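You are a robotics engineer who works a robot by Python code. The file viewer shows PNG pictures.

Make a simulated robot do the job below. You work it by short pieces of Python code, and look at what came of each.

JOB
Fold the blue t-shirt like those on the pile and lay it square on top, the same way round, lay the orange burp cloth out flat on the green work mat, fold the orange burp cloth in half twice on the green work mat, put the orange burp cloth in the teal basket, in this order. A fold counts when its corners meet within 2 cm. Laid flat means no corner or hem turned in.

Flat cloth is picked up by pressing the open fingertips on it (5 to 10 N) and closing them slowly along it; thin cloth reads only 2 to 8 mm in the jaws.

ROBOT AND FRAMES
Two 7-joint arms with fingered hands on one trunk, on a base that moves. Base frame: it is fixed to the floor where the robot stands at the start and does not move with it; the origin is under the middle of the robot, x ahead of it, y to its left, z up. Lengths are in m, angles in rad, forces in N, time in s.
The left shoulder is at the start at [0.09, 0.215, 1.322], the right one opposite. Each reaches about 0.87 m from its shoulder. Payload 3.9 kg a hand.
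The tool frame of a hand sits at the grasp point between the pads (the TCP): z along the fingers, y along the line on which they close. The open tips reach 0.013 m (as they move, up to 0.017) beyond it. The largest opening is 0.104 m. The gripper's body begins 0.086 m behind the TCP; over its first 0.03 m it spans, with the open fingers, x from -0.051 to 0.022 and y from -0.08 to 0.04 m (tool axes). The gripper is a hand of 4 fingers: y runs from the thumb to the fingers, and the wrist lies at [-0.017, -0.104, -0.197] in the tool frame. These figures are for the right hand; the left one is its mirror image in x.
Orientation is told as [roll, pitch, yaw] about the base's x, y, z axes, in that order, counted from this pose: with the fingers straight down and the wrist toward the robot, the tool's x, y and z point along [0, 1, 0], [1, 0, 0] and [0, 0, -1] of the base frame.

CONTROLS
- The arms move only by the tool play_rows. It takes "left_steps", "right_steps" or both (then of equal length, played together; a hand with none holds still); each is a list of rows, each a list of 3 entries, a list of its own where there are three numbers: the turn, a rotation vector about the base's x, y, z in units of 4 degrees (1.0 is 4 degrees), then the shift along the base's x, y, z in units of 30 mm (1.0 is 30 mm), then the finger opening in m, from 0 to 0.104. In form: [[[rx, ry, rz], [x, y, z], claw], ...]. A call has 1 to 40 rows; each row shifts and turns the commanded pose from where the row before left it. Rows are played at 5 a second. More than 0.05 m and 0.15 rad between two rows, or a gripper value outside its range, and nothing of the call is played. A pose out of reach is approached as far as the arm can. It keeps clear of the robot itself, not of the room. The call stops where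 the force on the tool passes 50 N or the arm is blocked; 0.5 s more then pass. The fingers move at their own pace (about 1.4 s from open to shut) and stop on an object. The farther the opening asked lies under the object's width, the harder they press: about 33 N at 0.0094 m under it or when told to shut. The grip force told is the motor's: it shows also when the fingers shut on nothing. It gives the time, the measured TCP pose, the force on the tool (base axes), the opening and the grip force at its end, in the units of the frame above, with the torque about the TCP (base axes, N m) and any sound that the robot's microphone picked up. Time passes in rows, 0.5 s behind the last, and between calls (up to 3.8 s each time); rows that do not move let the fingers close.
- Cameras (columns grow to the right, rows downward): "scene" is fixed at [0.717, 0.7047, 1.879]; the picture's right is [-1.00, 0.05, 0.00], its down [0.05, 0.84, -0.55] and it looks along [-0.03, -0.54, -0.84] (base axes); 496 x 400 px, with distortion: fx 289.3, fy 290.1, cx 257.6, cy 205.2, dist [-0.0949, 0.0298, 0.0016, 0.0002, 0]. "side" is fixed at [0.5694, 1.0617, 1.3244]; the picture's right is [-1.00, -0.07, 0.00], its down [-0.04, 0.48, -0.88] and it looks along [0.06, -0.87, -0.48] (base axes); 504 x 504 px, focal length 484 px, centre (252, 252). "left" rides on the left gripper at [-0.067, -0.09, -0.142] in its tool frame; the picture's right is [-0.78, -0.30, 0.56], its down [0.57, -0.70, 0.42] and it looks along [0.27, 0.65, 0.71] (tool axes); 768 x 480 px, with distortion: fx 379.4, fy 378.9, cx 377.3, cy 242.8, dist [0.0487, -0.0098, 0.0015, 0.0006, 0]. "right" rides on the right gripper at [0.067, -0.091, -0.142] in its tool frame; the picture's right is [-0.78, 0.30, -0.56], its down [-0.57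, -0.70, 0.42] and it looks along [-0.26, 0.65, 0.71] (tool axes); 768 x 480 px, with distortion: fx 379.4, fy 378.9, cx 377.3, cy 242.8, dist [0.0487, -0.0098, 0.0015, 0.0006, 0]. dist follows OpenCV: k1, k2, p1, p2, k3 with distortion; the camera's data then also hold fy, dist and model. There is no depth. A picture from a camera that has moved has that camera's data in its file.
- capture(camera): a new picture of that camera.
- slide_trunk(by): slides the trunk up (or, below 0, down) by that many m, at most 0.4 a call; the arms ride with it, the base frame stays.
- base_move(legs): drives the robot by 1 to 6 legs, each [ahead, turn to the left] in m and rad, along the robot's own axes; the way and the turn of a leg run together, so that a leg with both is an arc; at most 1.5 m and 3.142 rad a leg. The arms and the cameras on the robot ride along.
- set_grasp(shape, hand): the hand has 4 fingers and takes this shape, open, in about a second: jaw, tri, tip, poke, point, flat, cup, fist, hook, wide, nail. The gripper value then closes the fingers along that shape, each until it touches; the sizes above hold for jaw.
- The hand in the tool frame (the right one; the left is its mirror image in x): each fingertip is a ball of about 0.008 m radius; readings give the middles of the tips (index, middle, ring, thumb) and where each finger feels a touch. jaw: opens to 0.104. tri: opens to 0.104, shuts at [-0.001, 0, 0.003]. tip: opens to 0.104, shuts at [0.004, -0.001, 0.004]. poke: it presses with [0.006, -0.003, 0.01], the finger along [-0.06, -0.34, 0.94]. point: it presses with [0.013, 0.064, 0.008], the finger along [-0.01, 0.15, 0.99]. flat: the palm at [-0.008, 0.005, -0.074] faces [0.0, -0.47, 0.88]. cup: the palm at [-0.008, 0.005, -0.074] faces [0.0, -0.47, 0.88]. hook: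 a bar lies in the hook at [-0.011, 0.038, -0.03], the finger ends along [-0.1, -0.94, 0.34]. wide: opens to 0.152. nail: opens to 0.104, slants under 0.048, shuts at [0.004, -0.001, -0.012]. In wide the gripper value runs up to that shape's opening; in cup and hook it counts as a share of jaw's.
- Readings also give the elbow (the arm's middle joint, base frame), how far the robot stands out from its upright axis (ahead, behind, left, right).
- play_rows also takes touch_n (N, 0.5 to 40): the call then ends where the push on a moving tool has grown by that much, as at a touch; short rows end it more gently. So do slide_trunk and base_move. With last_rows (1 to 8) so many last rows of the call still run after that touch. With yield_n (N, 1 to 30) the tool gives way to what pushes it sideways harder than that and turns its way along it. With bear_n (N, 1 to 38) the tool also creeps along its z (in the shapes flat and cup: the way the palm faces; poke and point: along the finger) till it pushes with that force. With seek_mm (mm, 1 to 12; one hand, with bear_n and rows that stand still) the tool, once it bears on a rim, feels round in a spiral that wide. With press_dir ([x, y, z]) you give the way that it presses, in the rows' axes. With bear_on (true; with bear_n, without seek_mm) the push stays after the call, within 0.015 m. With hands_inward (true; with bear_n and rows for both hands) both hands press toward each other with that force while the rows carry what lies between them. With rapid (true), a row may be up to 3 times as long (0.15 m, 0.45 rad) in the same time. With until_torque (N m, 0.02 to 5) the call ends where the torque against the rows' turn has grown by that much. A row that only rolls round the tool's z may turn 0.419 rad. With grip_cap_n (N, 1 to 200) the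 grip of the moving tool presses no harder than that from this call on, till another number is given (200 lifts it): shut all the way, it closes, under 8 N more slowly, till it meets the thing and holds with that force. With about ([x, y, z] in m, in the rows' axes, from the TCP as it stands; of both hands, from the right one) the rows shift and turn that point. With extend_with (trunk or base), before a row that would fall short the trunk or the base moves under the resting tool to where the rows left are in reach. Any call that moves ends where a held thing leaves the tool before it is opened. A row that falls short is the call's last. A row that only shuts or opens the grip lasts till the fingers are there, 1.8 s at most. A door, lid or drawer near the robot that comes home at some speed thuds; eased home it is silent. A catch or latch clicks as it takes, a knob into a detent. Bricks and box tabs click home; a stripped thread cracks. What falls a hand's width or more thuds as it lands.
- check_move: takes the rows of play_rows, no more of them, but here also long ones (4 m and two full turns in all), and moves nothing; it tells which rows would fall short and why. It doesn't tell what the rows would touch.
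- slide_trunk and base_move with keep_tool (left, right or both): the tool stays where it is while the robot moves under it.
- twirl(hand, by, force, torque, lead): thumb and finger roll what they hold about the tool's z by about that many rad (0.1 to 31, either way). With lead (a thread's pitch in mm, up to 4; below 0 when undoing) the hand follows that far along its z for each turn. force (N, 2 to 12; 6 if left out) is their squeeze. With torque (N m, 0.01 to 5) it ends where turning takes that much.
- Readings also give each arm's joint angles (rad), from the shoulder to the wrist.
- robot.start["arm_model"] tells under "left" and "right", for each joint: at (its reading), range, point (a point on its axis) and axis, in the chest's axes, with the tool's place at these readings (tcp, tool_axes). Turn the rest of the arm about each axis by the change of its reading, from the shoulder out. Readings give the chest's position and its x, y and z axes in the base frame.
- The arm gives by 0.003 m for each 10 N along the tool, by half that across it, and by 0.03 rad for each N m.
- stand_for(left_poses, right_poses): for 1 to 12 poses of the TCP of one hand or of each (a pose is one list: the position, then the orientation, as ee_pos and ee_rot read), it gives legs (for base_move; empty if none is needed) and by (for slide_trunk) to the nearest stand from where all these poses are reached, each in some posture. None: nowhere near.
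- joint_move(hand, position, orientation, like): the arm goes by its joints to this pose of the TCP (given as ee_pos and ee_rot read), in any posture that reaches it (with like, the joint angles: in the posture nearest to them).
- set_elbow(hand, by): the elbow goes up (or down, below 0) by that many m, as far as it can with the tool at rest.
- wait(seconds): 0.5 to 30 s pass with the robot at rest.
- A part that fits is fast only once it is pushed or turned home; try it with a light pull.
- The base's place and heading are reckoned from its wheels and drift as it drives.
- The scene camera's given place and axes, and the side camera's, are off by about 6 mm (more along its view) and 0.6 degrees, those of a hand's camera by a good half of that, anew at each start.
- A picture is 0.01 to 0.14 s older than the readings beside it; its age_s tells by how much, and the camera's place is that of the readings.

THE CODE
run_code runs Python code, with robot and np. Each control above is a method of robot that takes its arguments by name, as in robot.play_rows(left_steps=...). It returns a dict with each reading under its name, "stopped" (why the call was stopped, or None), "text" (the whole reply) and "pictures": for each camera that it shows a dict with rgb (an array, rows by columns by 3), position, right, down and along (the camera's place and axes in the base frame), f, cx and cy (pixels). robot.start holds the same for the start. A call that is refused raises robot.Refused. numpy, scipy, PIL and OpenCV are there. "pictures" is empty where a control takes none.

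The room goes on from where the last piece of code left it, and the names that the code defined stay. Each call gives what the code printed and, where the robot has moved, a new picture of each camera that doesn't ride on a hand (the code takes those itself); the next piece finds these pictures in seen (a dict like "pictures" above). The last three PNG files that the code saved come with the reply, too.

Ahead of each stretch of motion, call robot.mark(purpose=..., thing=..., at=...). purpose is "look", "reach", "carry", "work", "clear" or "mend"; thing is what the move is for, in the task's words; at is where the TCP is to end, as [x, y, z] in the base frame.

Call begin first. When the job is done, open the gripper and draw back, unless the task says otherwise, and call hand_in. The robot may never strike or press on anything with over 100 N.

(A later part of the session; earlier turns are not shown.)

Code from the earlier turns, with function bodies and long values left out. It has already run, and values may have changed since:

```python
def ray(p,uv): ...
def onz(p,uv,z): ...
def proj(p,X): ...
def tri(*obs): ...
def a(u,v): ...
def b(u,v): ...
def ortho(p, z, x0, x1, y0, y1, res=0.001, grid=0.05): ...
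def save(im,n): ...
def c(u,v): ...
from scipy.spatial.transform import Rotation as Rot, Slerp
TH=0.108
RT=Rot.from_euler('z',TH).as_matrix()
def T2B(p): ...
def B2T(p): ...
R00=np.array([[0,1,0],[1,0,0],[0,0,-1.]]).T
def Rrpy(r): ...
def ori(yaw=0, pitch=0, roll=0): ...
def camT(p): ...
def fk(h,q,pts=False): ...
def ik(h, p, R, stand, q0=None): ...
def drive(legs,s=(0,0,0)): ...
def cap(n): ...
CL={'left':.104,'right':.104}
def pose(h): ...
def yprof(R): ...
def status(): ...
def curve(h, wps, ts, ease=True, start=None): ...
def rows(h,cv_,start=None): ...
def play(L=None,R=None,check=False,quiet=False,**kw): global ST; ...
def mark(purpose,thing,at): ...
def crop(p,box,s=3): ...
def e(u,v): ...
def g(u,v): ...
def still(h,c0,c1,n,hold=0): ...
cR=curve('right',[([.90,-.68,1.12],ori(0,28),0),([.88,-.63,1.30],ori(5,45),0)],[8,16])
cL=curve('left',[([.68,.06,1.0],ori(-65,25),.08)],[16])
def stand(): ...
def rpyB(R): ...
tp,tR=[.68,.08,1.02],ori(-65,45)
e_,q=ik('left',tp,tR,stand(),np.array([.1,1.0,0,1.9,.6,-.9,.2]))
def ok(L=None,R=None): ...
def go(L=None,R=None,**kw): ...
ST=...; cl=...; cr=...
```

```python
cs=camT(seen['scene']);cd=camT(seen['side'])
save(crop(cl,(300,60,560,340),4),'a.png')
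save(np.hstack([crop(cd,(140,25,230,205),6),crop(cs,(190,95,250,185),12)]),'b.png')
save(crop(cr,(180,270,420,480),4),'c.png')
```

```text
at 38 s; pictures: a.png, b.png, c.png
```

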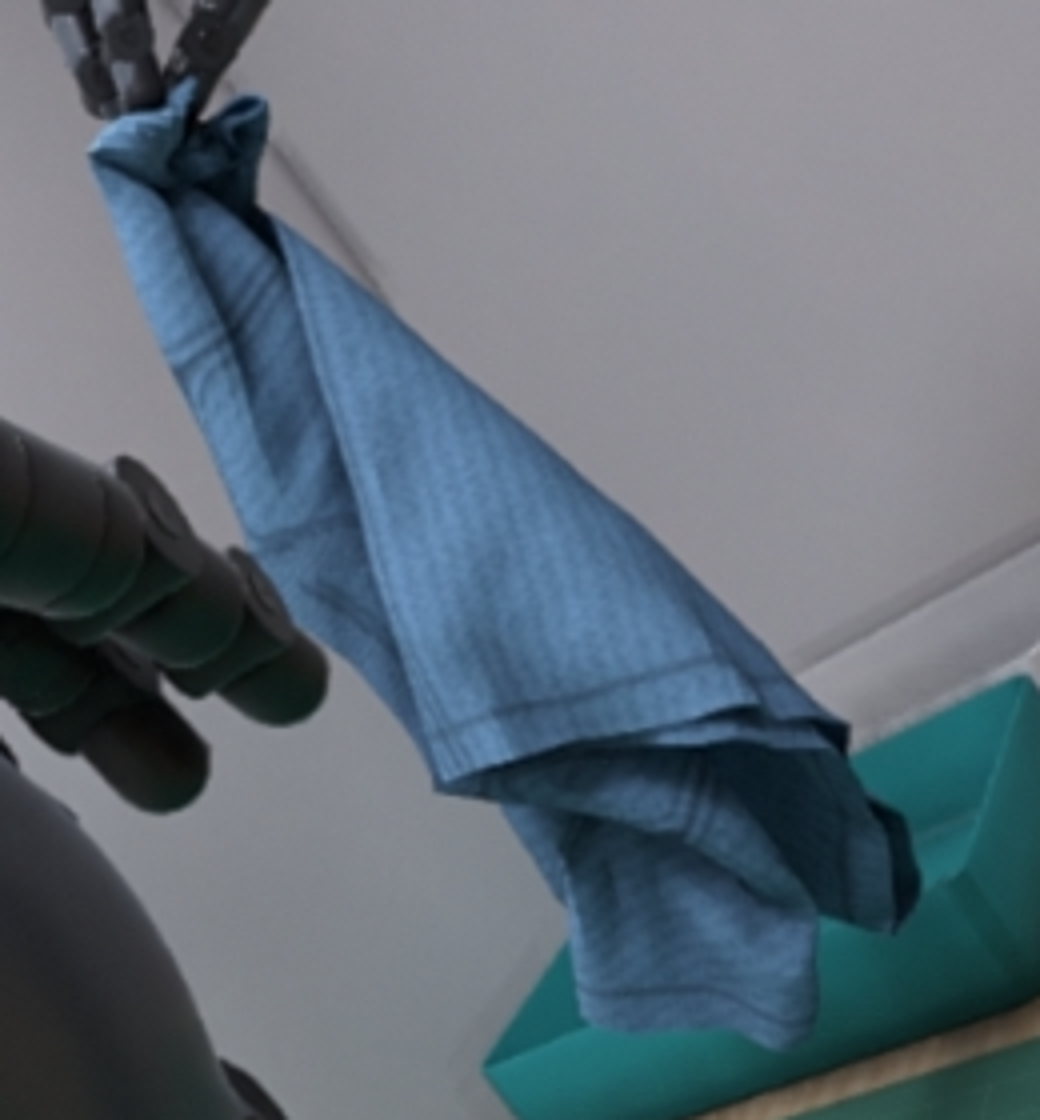

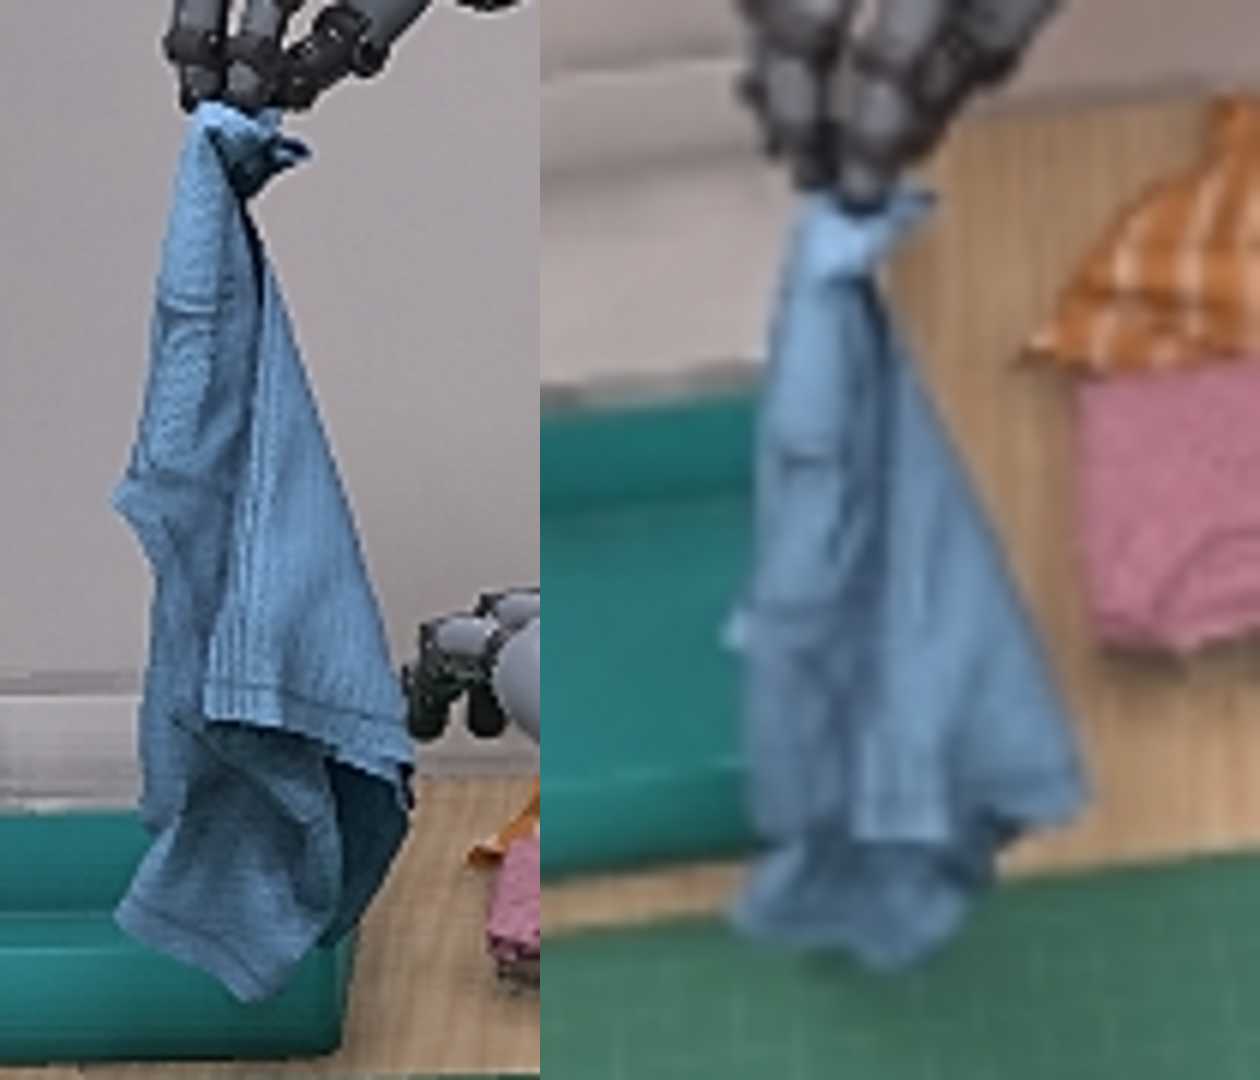

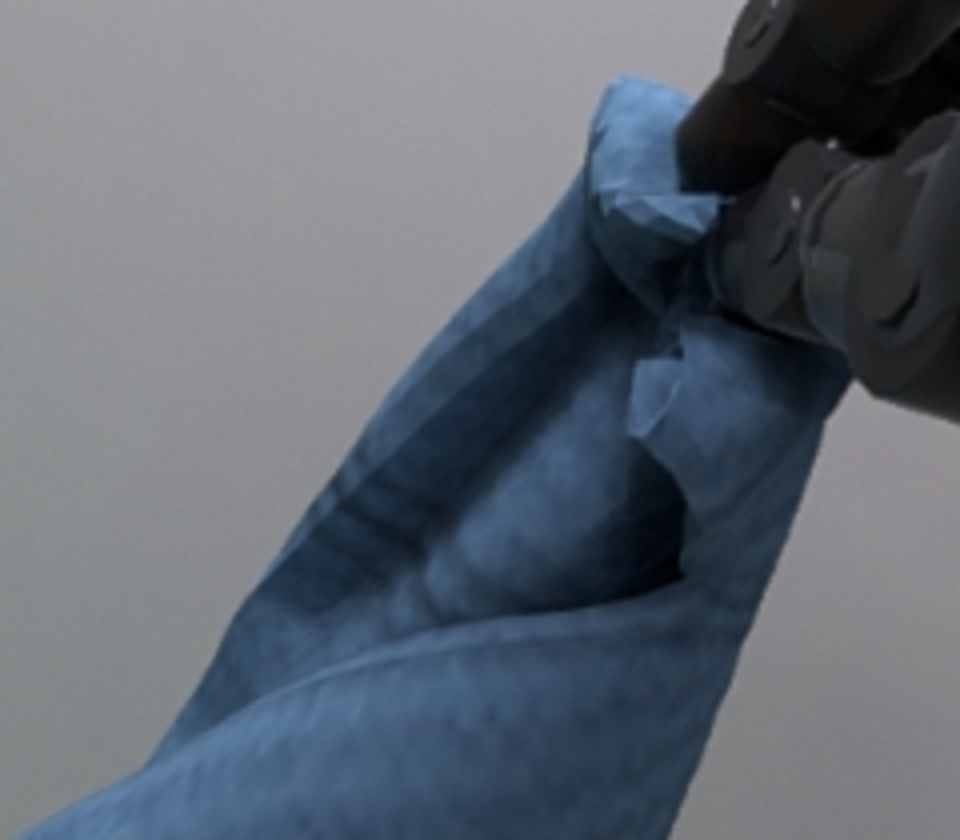

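```python
def fl(u,v): return (300+u/4-.5,60+v/4-.5)
def fd(u,v): return (140+u/6-.5,25+v/6-.5)
def fs(u,v): return (190+(u-540)/12-.5,95+v/12-.5)
def tips(h):
    p,R_=pose(h);return p+np.array(ST[h+'_fingertips'])@R_.T
print(tips('right'))
for nm,k in(('l',cl),('d',cd),('s',cs)): print(nm,proj(k,tips('right')))
print('in crops',(proj(cl,tips('right'))+.5-[300,60])*4,(proj(cd,tips('right'))+.5-[140,25])*6,(proj(cs,tips('right'))+.5-[190,95])*12+[540,0])
print('A corner',tri((cl,fl(437,787)),(cd,fd(207,718)),(cs,fs(855,838))),tri((cl,fl(437,787)),(cd,fd(207,718))))
print('hem fold',tri((cl,fl(760,705)),(cd,fd(412,770)),(cs,fs(1088,808))))
print('hem mid',tri((cl,fl(575,742)),(cd,fd(282,728)),(cs,fs(945,838))))
print('cuff B1',tri((cl,fl(585,1022)),(cd,fd(114,915)),(cs,fs(728,915))))
print('cuff B2',tri((cl,fl(780,1050)),(cd,fd(250,1002)),(cs,fs(900,972))))
print('shoulder seam',tri((cl,fl(172,365)),(cd,fd(160,302)),(cs,fs(778,458))))
print('armpit',tri((cl,fl(275,220)),(cd,fd(262,245))))
print('sleeve top',tri((cl,fl(90,152)),(cd,fd(203,120))))
```

```text
[[ 0.8002 -0.2116  1.2208]
 [ 0.8135 -0.2239  1.2207]
 [ 0.8207 -0.2418  1.2201]
 [ 0.8009 -0.2233  1.2151]]
l [[336.0466  84.1597]
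 [335.8682  90.6937]
 [341.0262  93.2754]
 [343.9588  87.3839]]
d [[180.9002  38.4668]
 [175.5737  38.025 ]
 [173.3097  37.5949]
 [181.2509  40.7062]]
s [[215.9639 110.75  ]
 [211.9244 108.9869]
 [209.5999 106.1627]
 [215.7042 109.9816]]
in crops [[146.1863  98.6387]
 [145.4728 124.7748]
 [166.1049 135.1016]
 [177.835  111.5356]] [[248.4011  83.8011]
 [216.4424  81.1497]
 [202.858   78.5697]
 [250.5053  97.2371]] [[857.5669 195.0002]
 [809.0923 173.8433]
 [781.1991 139.9525]
 [854.4499 185.7793]]
A corner (array([ 0.8302, -0.1612,  0.9962]), [array([2.6, 1.8]), array([-1. , -2.2]), array([0.3, 0.5])]) (array([ 0.8264, -0.1522,  0.9974]), [array([1. , 3.1]), array([ 0.2, -1.6])])
hem fold (array([ 0.7494, -0.1952,  0.9621]), [array([1.2, 3.6]), array([-0.3, -1.6]), array([ 0.3, -0.1])])
hem mid (array([ 0.7985, -0.1757,  0.9834]), [array([-1.9,  5.2]), array([ 0.6, -0.5]), array([ 0.5, -1. ])])
cuff B1 (array([ 0.8863, -0.2244,  0.8889]), [array([ 2.7, -1.5]), array([-1.1, -1.3]), array([-0.,  1.])])
cuff B2 (array([ 0.8277, -0.2212,  0.8508]), [array([3.1, 1.7]), array([-0.5, -2. ]), array([-0.2,  0.5])])
shoulder seam (array([ 0.8347, -0.1834,  1.1494]), [array([0.2, 2.9]), array([ 0.7, -1.3]), array([ 0., -0.])])
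armpit (array([ 0.797 , -0.2194,  1.1655]), [array([-0. ,  3.8]), array([ 1.1, -1.6])])
sleeve top (array([ 0.8138, -0.1868,  1.2126]), [array([0. , 2.5]), array([ 0.7, -1. ])])
at 38 s; pictures: none, as the robot has not moved
```

```python
def unit(v): v=np.array(v,float);return v/np.linalg.norm(v)
def axes(y,z):
    y=unit(y);z=unit(np.array(z)-y*np.dot(z,y));return np.stack([np.cross(y,z),y,z],1)
Rz30=Rot.from_euler('z',30,degrees=True).as_matrix()
RL=Rz30@axes([.486,-.842,-.15],[-.84,-.39,-.45]);print(yprof(RL))
corner=np.array([.76,-.24,1.22])+Rz30@(np.array([.828,-.158,.997])-pose('right')[0])
pre=corner-RL[:,2]*.075+[0,0,.02];print(corner,pre)
print(ik('left',pre,RL,stand(),np.array(ST['left_joint angles'])),ik('left',corner,RL,stand(),np.array(ST['left_joint angles'])))
cR=curve('right',[([.76,-.24,1.22],ori(75,42),0),(None,None,0)],[9,16])
cL=curve('left',[(pre,RL,.05)],[16])
play(cL,cR,check=True)
```

```text
[-30.   -8.8 -63.6]
[ 0.7526 -0.1716  0.9969] [ 0.7906 -0.116   1.0498]
(np.float64(0.0), array([ 0.59,  0.68, -0.27,  1.71,  1.71, -1.27,  0.59])) (np.float64(0.0), array([ 0.49,  0.64, -0.4 ,  1.84,  1.59, -1.11,  0.63]))
left_steps 16 max step 0.021172455976410477 max turn 0.1282254292195006
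right_steps 16 max step 0.007391011354094686 max turn 0.08862993411229966
every row is in reach
left fingertips at the last pose, as now bent (base frame): [[0.843, -0.059, 1.051], [0.845, -0.049, 1.031], [0.848, -0.036, 1.012], [0.749, -0.01, 1.057]]
right fingertips at the last pose, as now bent (base frame): [[0.774, -0.149, 1.221], [0.792, -0.151, 1.221], [0.809, -0.161, 1.221], [0.782, -0.159, 1.216]]
at 41 s; pictures: scene, side
```

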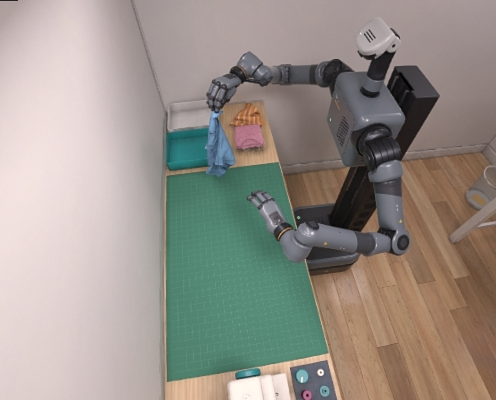

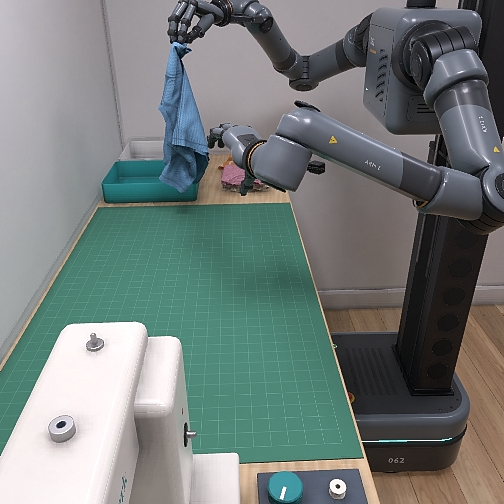

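```python
mark('reach','blue t-shirt',pre)
go(cL,cR)
cl=cap('left');cd=cap('side');cs=cap('scene');save(cl['rgb'],'a.png')
save(np.hstack([crop(cd,(150,25,240,205),6),crop(cs,(200,95,260,185),12)]),'b.png')
```

```text
t 44.8 stopped None
left [ 0.7914 -0.1161  1.0504] ypr [-30.   -9.  -63.8] F [0.1 0.7 0.4] w 0.0505 gf 0.0 elb [0.49 0.24 1.09] q [0.689, 0.887, -0.469, 1.705, 1.932, -1.093, 0.538]
right [ 0.7595 -0.2406  1.2183] ypr [75.1 42.1  0.2] F [-0.2  1.2  0. ] w 0.0001 gf 33.5 elb [ 0.47 -0.6   1.11] q [0.698, 0.942, -0.141, 2.021, 1.958, -0.991, -0.44]
at 45 s; pictures: scene, side, a.png, b.png
```

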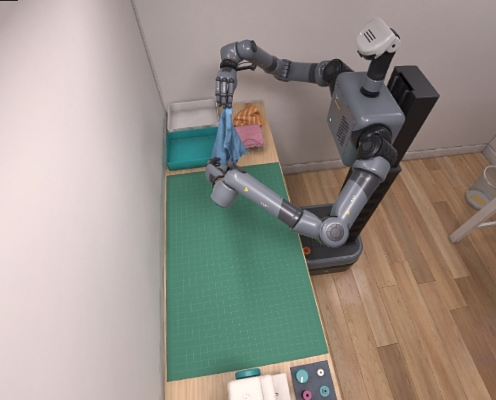

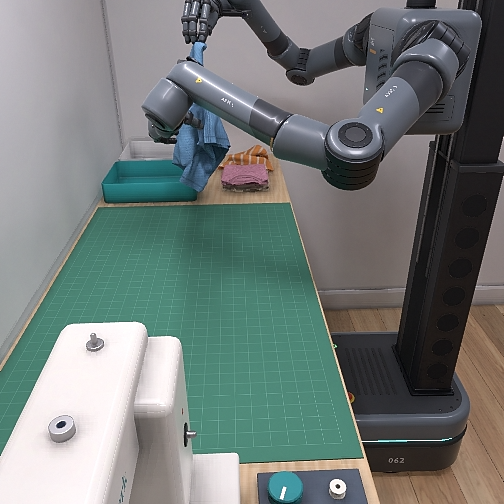

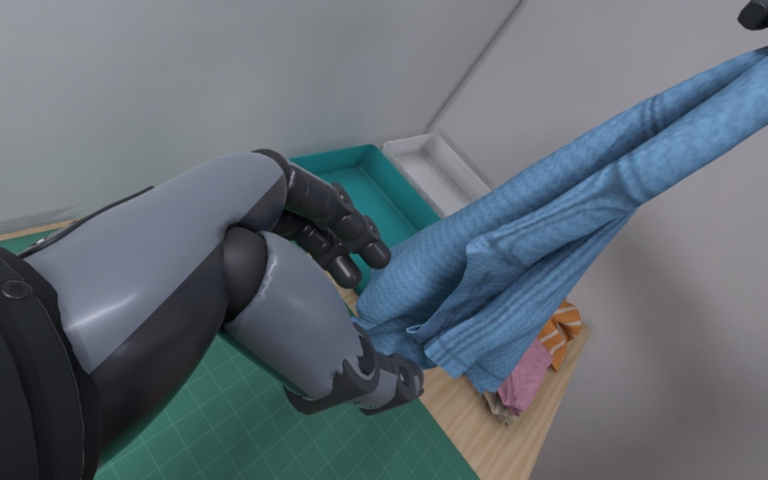

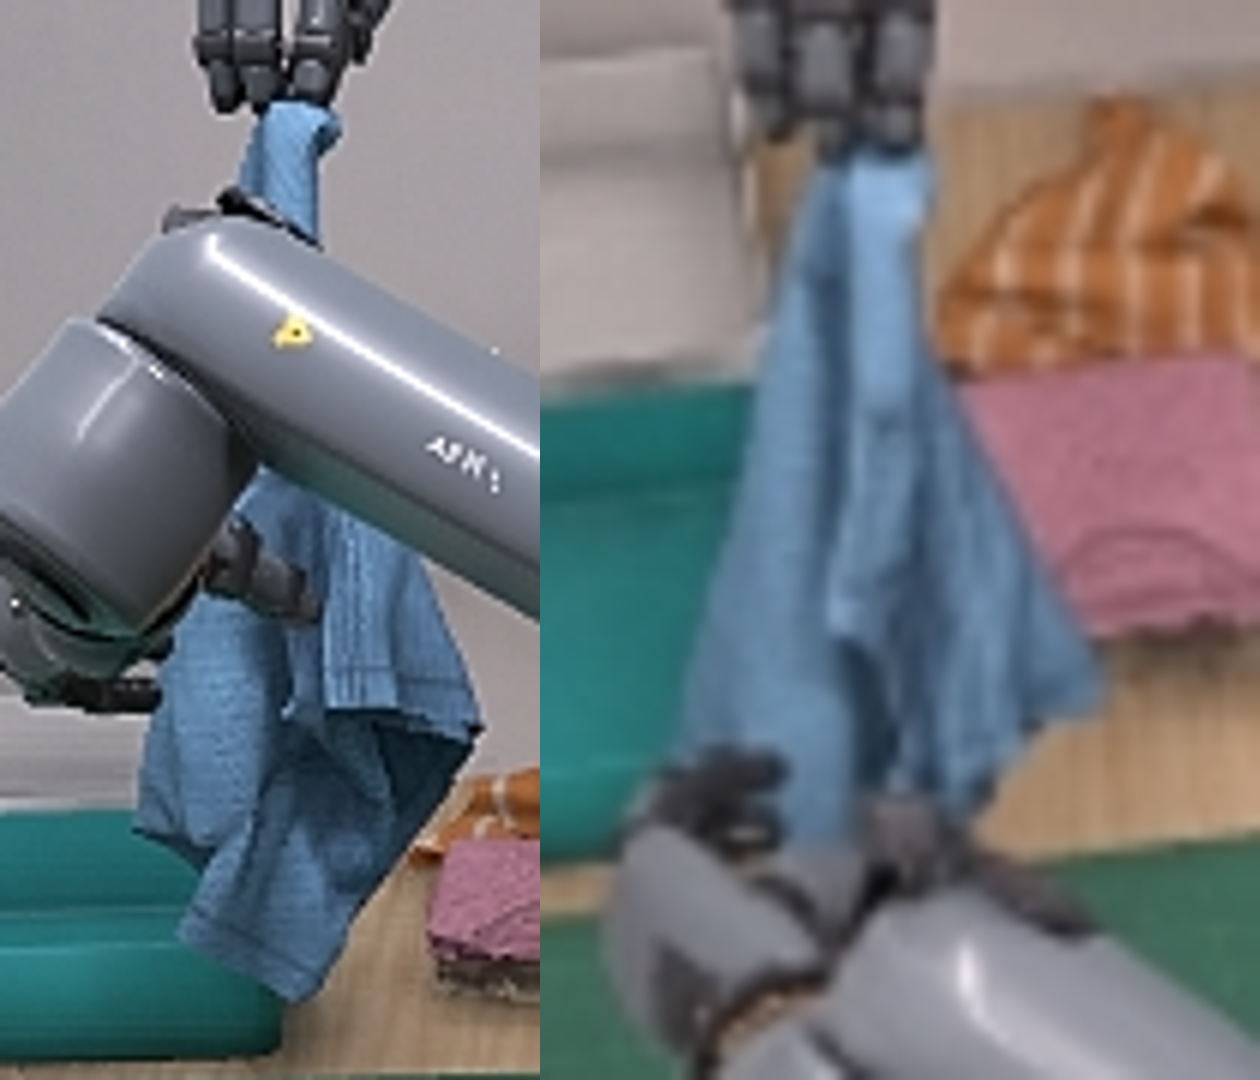

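```python
save(crop(cl,(340,150,660,410),4),'a.png')
def fd(u,v): return (150+u/6-.5,25+v/6-.5)
print('corner',tri((cl,(425,352)),(cd,fd(327,708))))
print('hem2',tri((cl,(457,378)),(cd,fd(397,708))))
print('hemfold',tri((cl,(495,392)),(cd,fd(482,728))))
print('neck',tri((cl,(467,247)),(cs,(200+(832-540)/12-.5,95+630/12-.5))))
print(tips('left'),proj(cl,tips('left')),(proj(cd,tips('left'))+.5-[150,25])*6)
```

```text
corner (array([ 0.7588, -0.1876,  0.9863]), [array([1.4, 1.1]), array([-0.5,  0.1])])
hem2 (array([ 0.7307, -0.201 ,  0.982 ]), [array([1.7, 1.1]), array([-0.5,  0.2])])
hemfold (array([ 0.696 , -0.2487,  0.9589]), [array([1.8, 0.9]), array([-0.5,  0.3])])
neck (array([ 0.7912, -0.1754,  1.0753]), [array([2.9, 1.9]), array([-0.4,  0.2])])
[[ 0.8155 -0.139   1.0522]
 [ 0.8181 -0.1305  1.0334]
 [ 0.823  -0.1175  1.0168]
 [ 0.761  -0.1019  1.0546]] [[379.2244 260.0837]
 [349.4808 281.0809]
 [314.557  298.7383]
 [408.6454 387.649 ]] [[161.7369 577.5873]
 [156.5785 632.1073]
 [143.53   684.0558]
 [297.4481 594.0301]]
at 45 s; pictures: a.png
```

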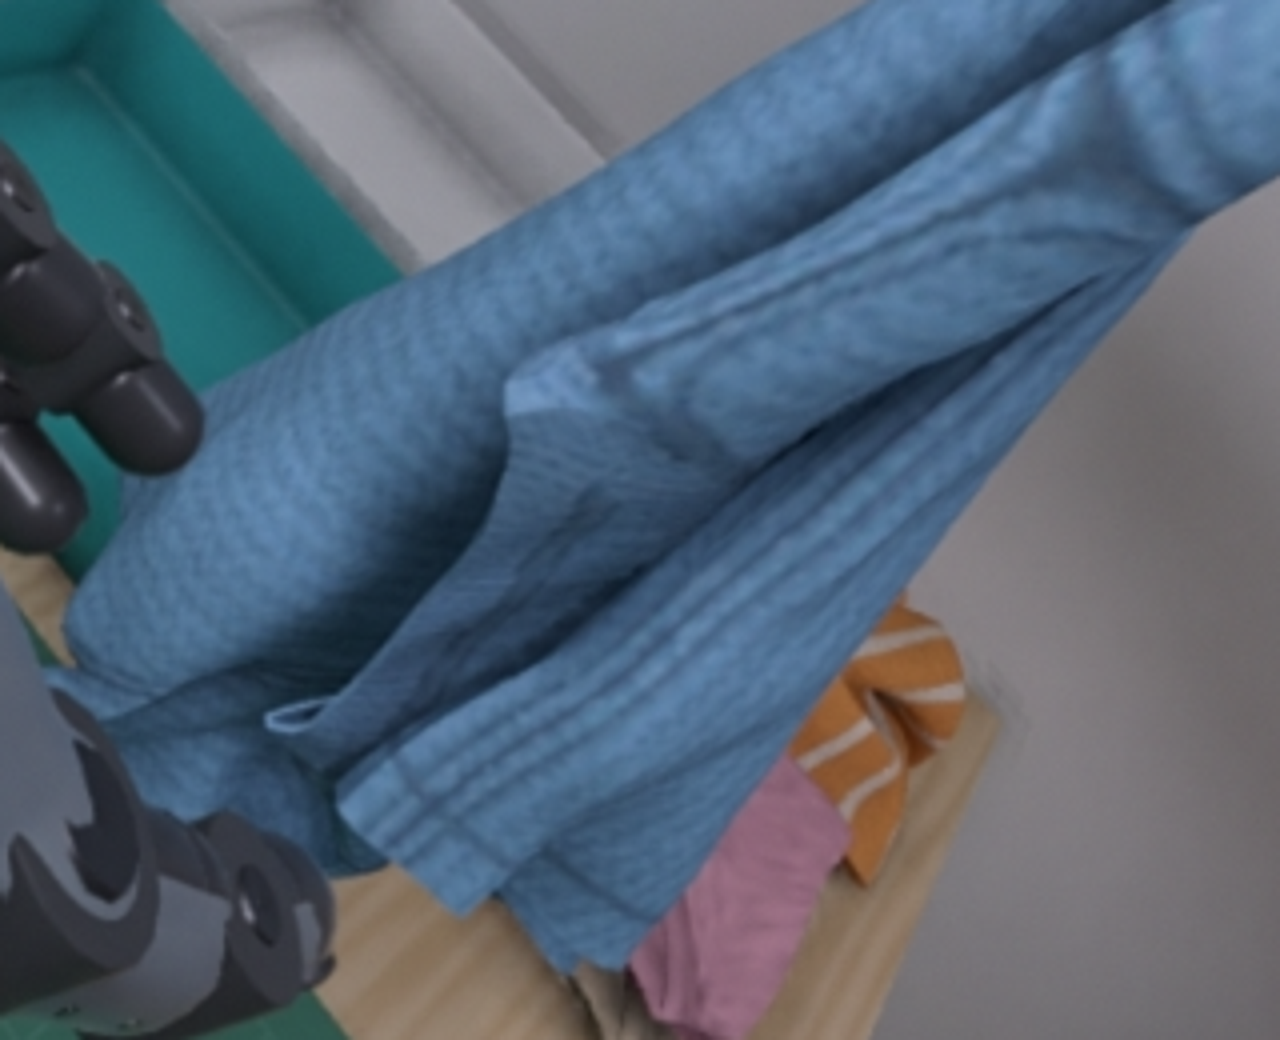

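```python
print(tri((cl,(407,329.5)),(cd,fd(288,712))))
RL2=axes([.84,-.52,-.1],[-.48,-.78,-.38]);print(yprof(RL2))
gp=np.array([.742,-.196,1.005])
mark('reach','blue t-shirt',gp)
go(L=curve('left',[([.746,-.15,1.012],RL2,.042),(gp,RL2,.04)],[5,10]))
cl=cap('left');cd=cap('side');save(crop(cl,(280,150,600,430),3.5),'a.png')
save(crop(cd,(150,85,240,205),8),'b.png');print(tips('left'))
```

```text
(array([ 0.7766, -0.1896,  0.9842]), [array([2.9, 2.7]), array([-1.1,  0.2])])
[-31.8  -5.8 -67.6]
t 47.3 stopped None
left [ 0.7417 -0.1957  1.0044] ypr [-31.9  -5.3 -67.5] F [-0.2 -1.6  0.2] w 0.0411 gf 0.0 elb [0.47 0.22 1.05] q [0.585, 0.789, -0.586, 1.861, 1.812, -0.874, 0.56]
right [ 0.7595 -0.2405  1.2183] ypr [75.1 42.1  0.2] F [ 0.1 -0.1 -0.6] w 0.0001 gf 32.9 elb [ 0.47 -0.6   1.11] q [0.698, 0.942, -0.143, 2.019, 1.958, -0.991, -0.442]
[[ 0.7618 -0.2159  1.0087]
 [ 0.765  -0.2097  0.9897]
 [ 0.7695 -0.1994  0.972 ]
 [ 0.7162 -0.1829  1.0058]]
at 48 s; pictures: scene, side, a.png, b.png
```

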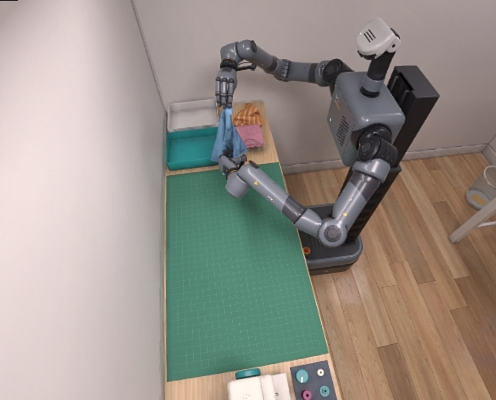

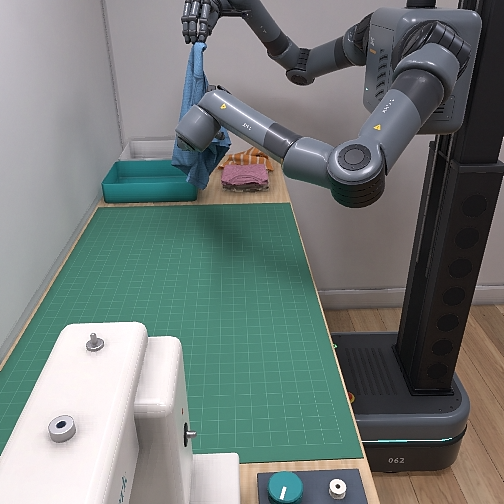

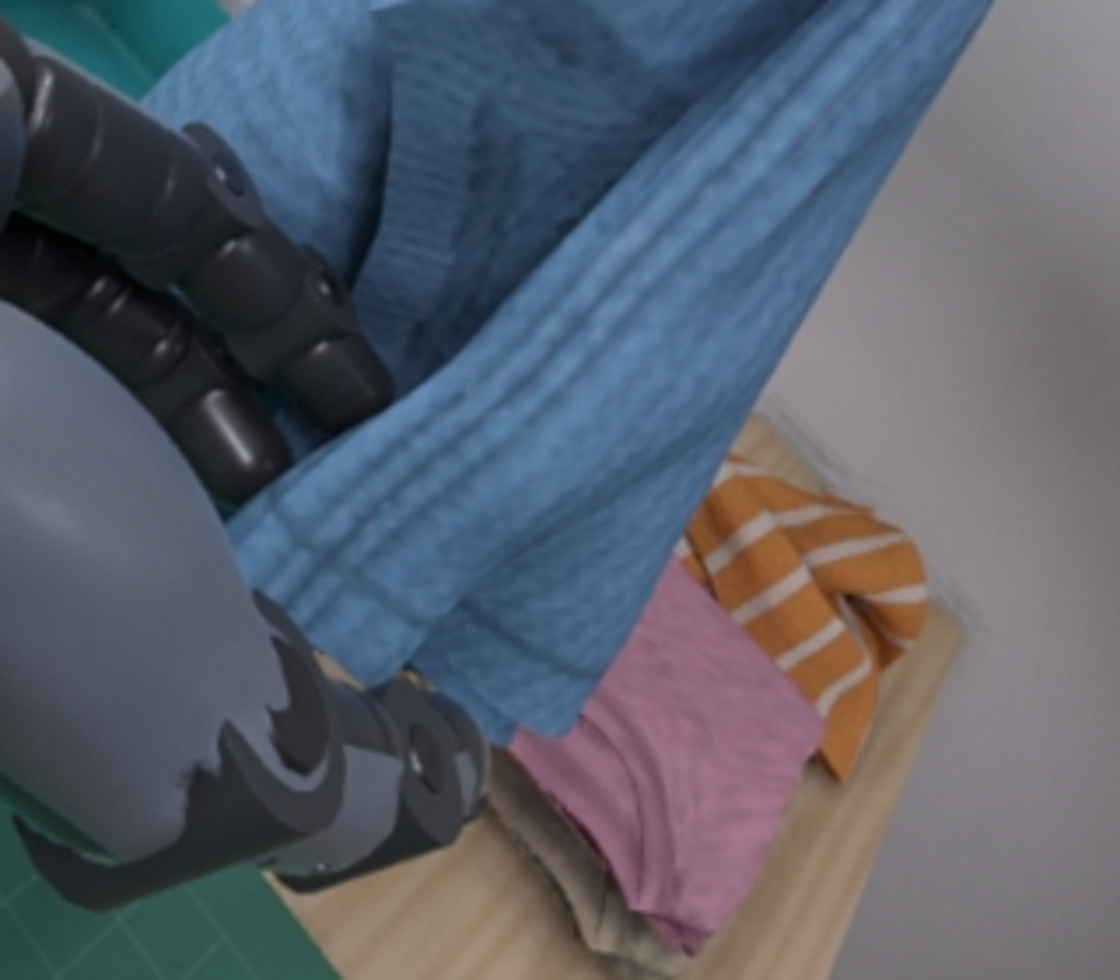

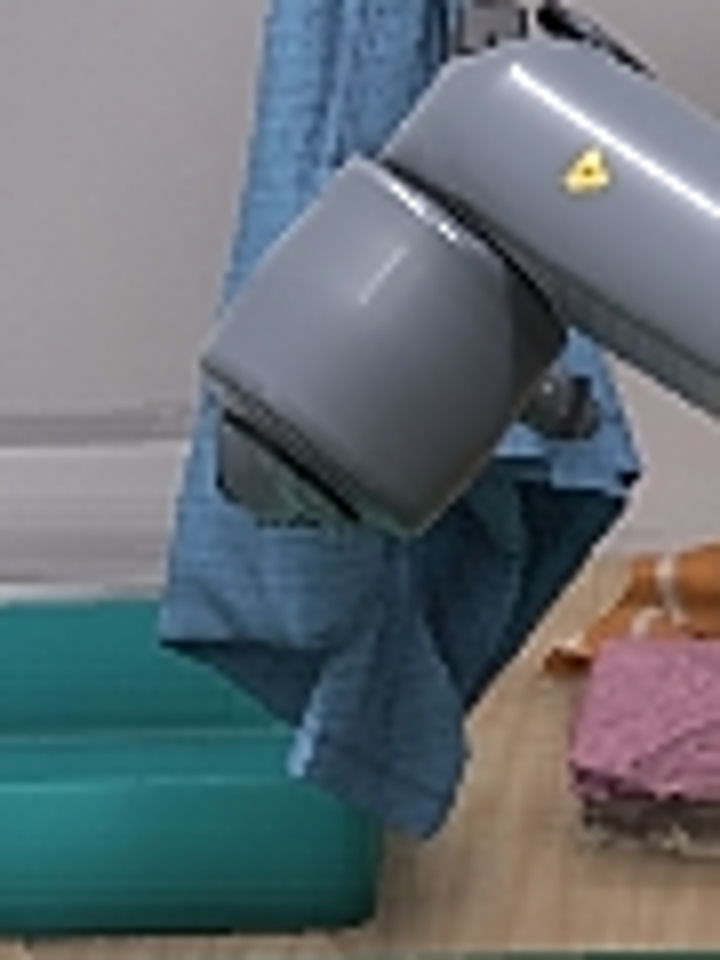

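```python
p,R_=pose('left')
play(L=curve('left',[(p+R_[:,2]*.004,None,.02),(None,None,0),(None,None,0)],[2,4,6]),quiet=True)
print(ST['left_grip_width'],ST['left_fingertips'])
cl=cap('left');save(crop(cl,(280,150,600,430),3),'a.png')
cR=curve('right',[([.82,-.265,1.21],ori(30,28,12),0),([.87,-.28,1.17],ori(-15,15,25),0)],[10,22])
cL=curve('left',[([.695,-.18,1.06],ori(0,0,-48),0),([.668,-.205,1.14],ori(30,5,-25),0)],[10,22])
play(cL,cR,check=True)
```

```text
0.0002 [[-0.007, 0.0041, 0.0036], [0.011, 0.0053, 0.0048], [0.0296, 0.0005, 0.0005], [0.0011, -0.0119, 0.0032]]
left_steps 22 max step 0.009964188026337908 max turn 0.08544841013362965
right_steps 22 max step 0.00877824883212214 max turn 0.09692974369867094
every row is in reach
left fingertips at the last pose, as now bent (base frame): [[0.695, -0.136, 1.141], [0.686, -0.123, 1.133], [0.673, -0.11, 1.128], [0.681, -0.134, 1.137]]
right fingertips at the last pose, as now bent (base frame): [[0.899, -0.177, 1.173], [0.901, -0.193, 1.165], [0.893, -0.211, 1.161], [0.89, -0.185, 1.168]]
at 52 s; pictures: scene, side, a.png
```

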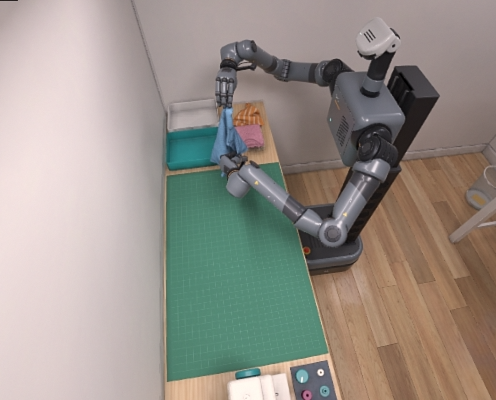

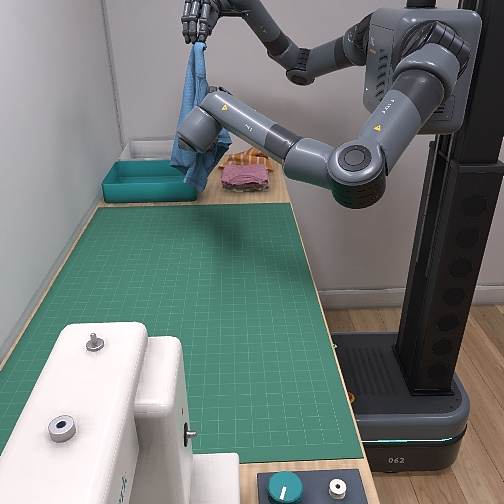

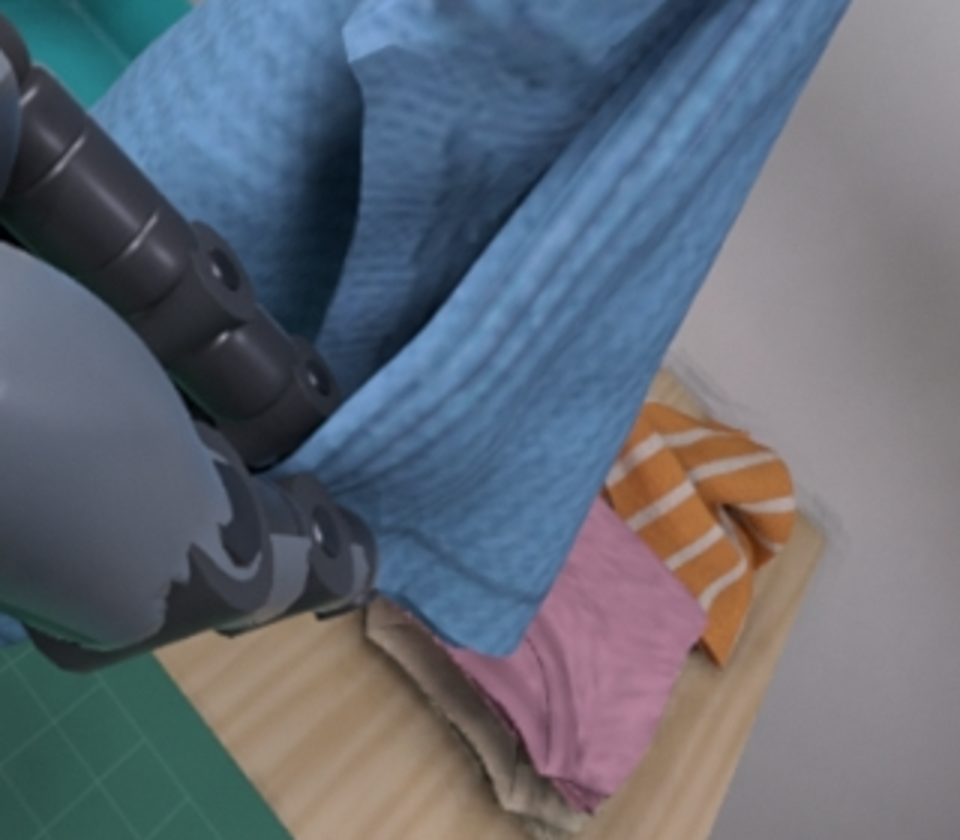

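```python
print([round(np.linalg.norm(a_[0]-b_[0]),3) for a_,b_ in zip(cL,cR)])
mark('work','blue t-shirt',[.87,-.28,1.17])
go(cL,cR)
def look(hands=('left','right')):
    global cl,cr,cd,cs
    cl=cap('left');cr=cap('right');cd=cap('side');cs=cap('scene')
look();save(np.vstack([cl['rgb'],cr['rgb']]),'a.png')
save(np.hstack([crop(cd,(120,25,270,225),5),crop(cs,(180,90,280,215),8)]),'b.png')
```

```text
[np.float64(0.221), np.float64(0.219), np.float64(0.216), np.float64(0.214), np.float64(0.212), np.float64(0.211), np.float64(0.211), np.float64(0.211), np.float64(0.212), np.float64(0.213), np.float64(0.212), np.float64(0.211), np.float64(0.21), np.float64(0.209), np.float64(0.209), np.float64(0.209), np.float64(0.21), np.float64(0.212), np.float64(0.214), np.float64(0.216), np.float64(0.217), np.float64(0.218)]
t 56.7 stopped None
left [ 0.6702 -0.204   1.1401] ypr [ 30.    4.9 -25.3] F [ 1.2 -0.2 -0.1] w 0.0002 gf 33.0 elb [0.58 0.15 1.21] q [1.339, 0.742, -1.058, 2.456, 0.808, -2.009, 2.386]
right [ 0.8706 -0.2791  1.1718] ypr [-14.8  14.8  24.9] F [-0.4 -0.2  0. ] w 0.0001 gf 33.2 elb [ 0.51 -0.58  1.15] q [0.962, 0.942, -0.656, 2.04, 0.656, -1.333, 1.428]
at 57 s; pictures: scene, side, a.png, b.png
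```

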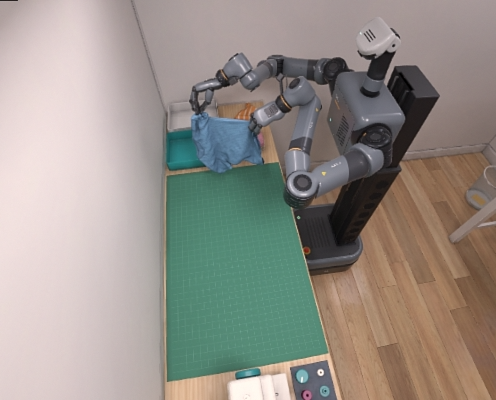

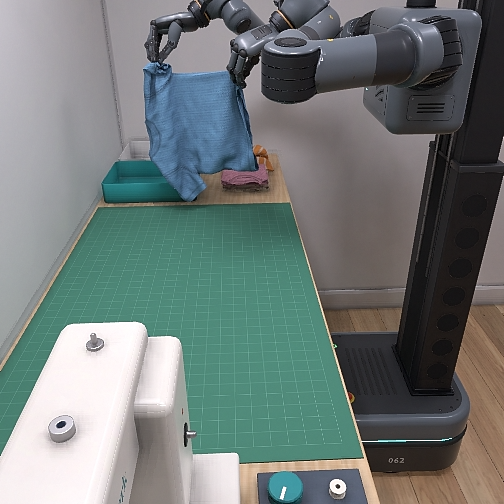

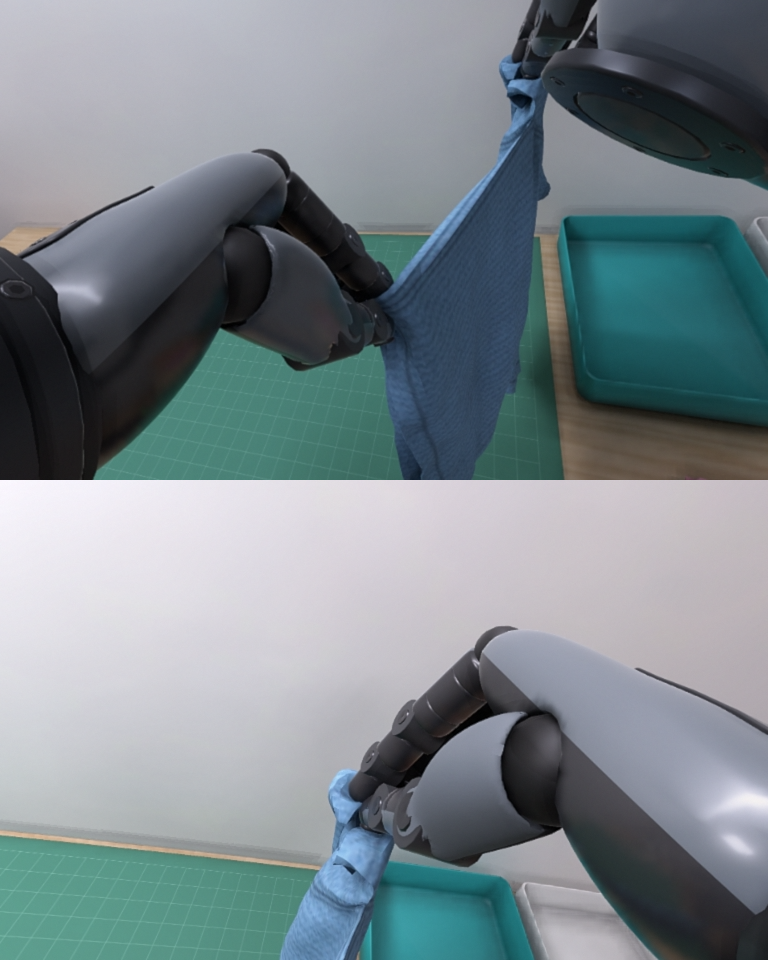

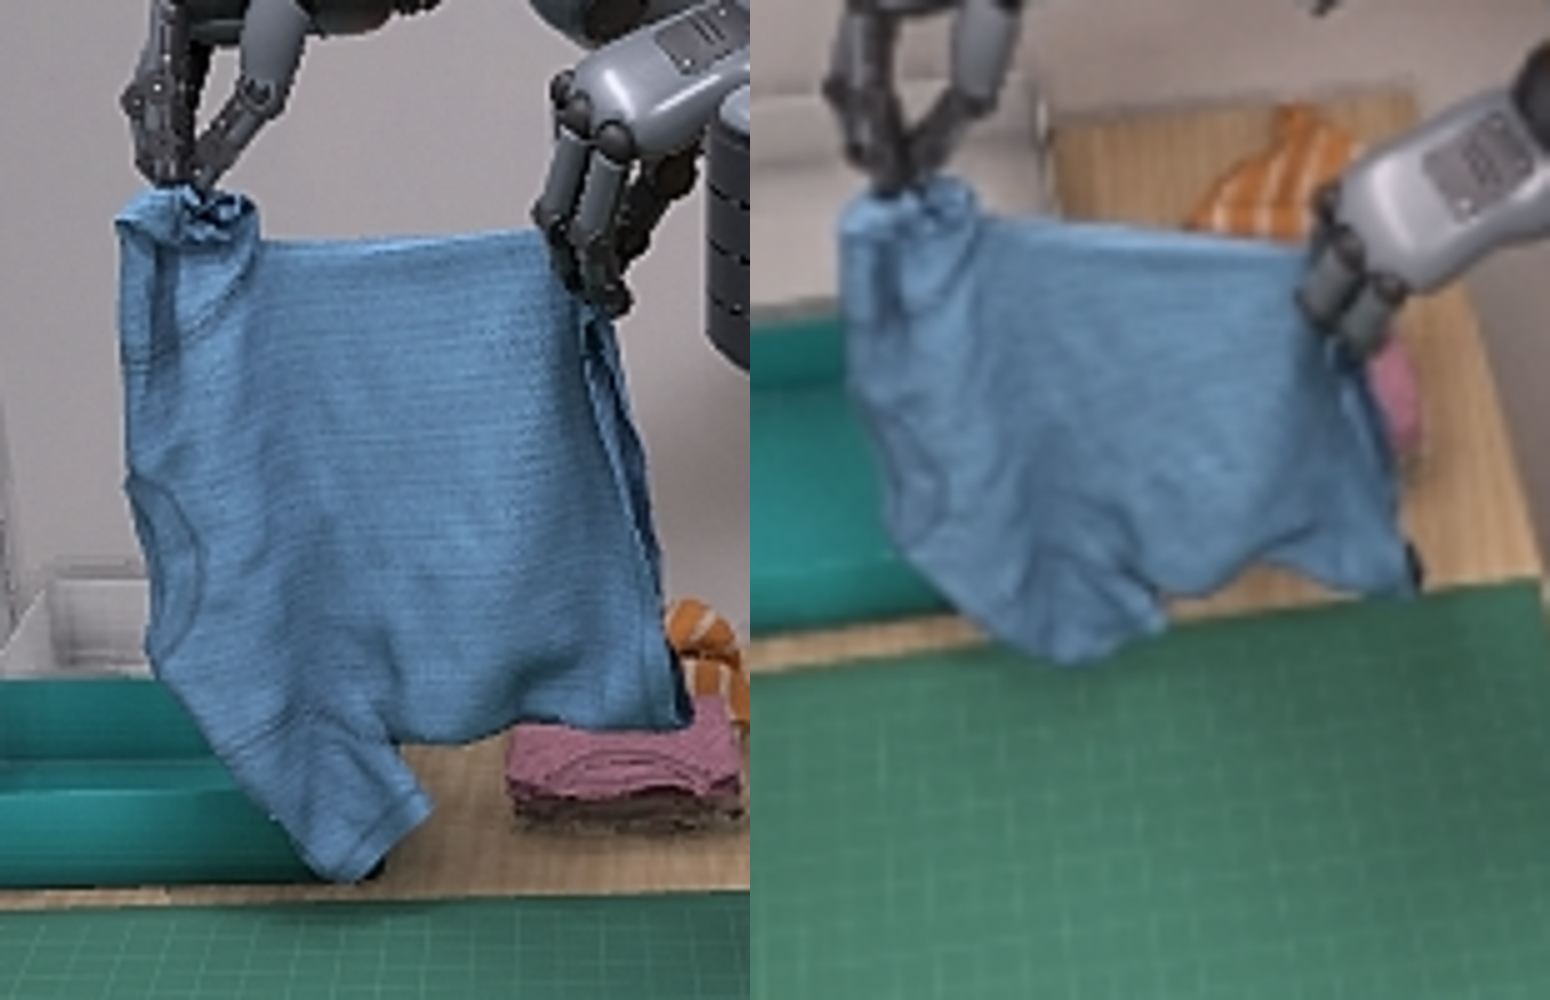

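```python
pl,pr=pose('left')[0],pose('right')[0]
ax_=unit((pl-pr)*[1,1,0]);nrm=np.array([ax_[1],-ax_[0],0])
def onplane(p,uv,p0,n):
    d=ray(p,uv);t=((p0-p['position'])@n)/(d@n);return p['position']+t[:,None]*d
pts={'neckA':(128,480),'neckB':(152,655),'apex':(205,560),'shB':(215,752),'cuffB top':(330,882),'cuffB low':(435,805),'pitB':(390,745),'hemB':(690,725),'pitA':(258,240),'shA':(125,362)}
for k,(u,v) in pts.items():
    X=onplane(cd,(120+u/5-.5,25+v/5-.5),pr,nrm)[0];print(k,X,round((X-pr)@ax_,3))
save(crop(cd,(135,105,185,175),12),'a.png')
cR=curve('right',[([.86,-.265,1.11],ori(-17,15,24),0),([.875,-.16,.97],ori(-15,18,20),0),([.895,-.06,.85],ori(-6,22,17),0),([.91,.005,.805],ori(0,24,15),0)],[6,15,24,32])
cL=curve('left',[([.662,-.18,1.08],ori(30,5,-25),0),([.685,-.055,.945],ori(30,5,-22),0),([.712,.055,.83],ori(28,5,-20),0),([.73,.125,.79],ori(26,5,-20),0)],[6,15,24,32])
print([round(float(np.linalg.norm(a_[0]-b_[0])),3) for a_,b_ in zip(cL,cR)][::3])
play(cL,cR,check=True)
```

```text
neckA [ 0.9164 -0.2962  1.0158] -0.049
neckB [ 0.9132 -0.295   0.9215] -0.045
apex [ 0.8777 -0.2817  0.977 ] -0.008
shB [ 0.8822 -0.2834  0.8699] -0.012
cuffB top [ 0.8216 -0.2607  0.8014] 0.052
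cuffB low [ 0.7598 -0.2376  0.8549] 0.118
pitB [ 0.7828 -0.2462  0.8859] 0.094
hemB [ 0.6249 -0.1871  0.9156] 0.262
pitA [ 0.835  -0.2658  1.1395] 0.038
shA [ 0.9112 -0.2943  1.0763] -0.043
[0.216, 0.216, 0.218, 0.219, 0.219, 0.218, 0.218, 0.217, 0.217, 0.217, 0.217]
left_steps 32 max step 0.023322752550209557 max turn 0.007178379247020393
right_steps 32 max step 0.02208619226593257 max turn 0.02029715545837714
left hand would fall short: row 7 (row 7: joint 4, 6 at its end (1 is at the shoulder); short by 0.016 m and 0.0 rad; another posture of the arm reaches the last pose; with extend_with the robot looks for a place from which the rows are in reach)
left fingertips at the last pose, as now bent (base frame): [[0.719, 0.197, 0.79], [0.711, 0.212, 0.784], [0.698, 0.225, 0.78], [0.705, 0.201, 0.787]]
right fingertips at the last pose, as now bent (base frame): [[0.906, 0.111, 0.806], [0.913, 0.094, 0.802], [0.909, 0.075, 0.799], [0.9, 0.1, 0.802]]
at 57 s; pictures: scene, side, a.png
```

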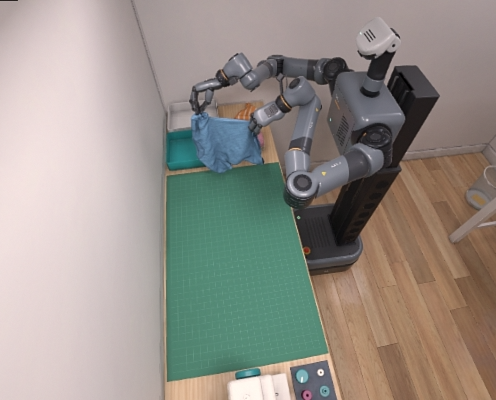

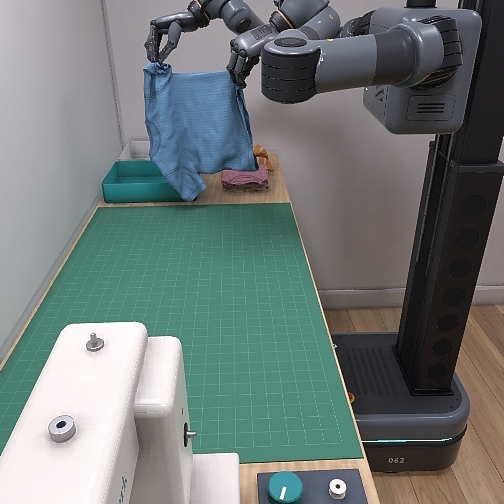

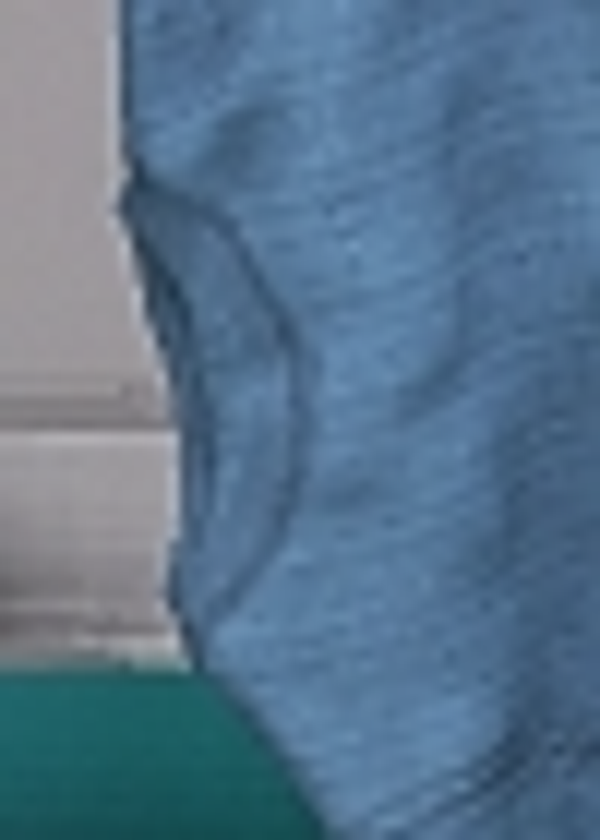

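```python
cR=curve('right',[([.875,-.265,1.11],ori(-17,15,24),0),([.89,-.16,.97],ori(-15,18,20),0),([.90,-.06,.85],ori(-6,22,17),0),([.91,.005,.805],ori(0,24,15),0)],[6,15,24,32])
cL=curve('left',[([.68,-.175,1.08],ori(22,5,-30),0),([.70,-.055,.945],ori(22,5,-28),0),([.717,.055,.83],ori(26,5,-22),0),([.73,.125,.79],ori(26,5,-20),0)],[6,15,24,32])
mark('carry','blue t-shirt',[.91,.005,.805])
go(cL,cR)
look();save(np.vstack([cl['rgb'],cr['rgb']]),'a.png')
save(np.hstack([ortho(k,.76,.5,1.05,-.38,.25,.001) for k in(cs,cd)]),'b.png')
```

```text
t 64.3 stopped None
left [0.7289 0.1249 0.7906] ypr [ 26.2   5.3 -19.7] F [-0.2  0.2  0.4] w 0.0002 gf 33.1 elb [0.29 0.3  1.06] q [-0.141, 1.087, -0.585, 2.009, -0.031, -0.75, 1.719]
right [0.9083 0.0043 0.805 ] ypr [-0.1 24.1 15.2] F [ 0.4 -0.3 -0.7] w 0.0001 gf 32.8 elb [ 0.53 -0.31  1.05] q [1.011, -0.049, -1.475, 0.679, -0.229, -0.667, 2.037]
at 64 s; pictures: scene, side, a.png, b.png
```

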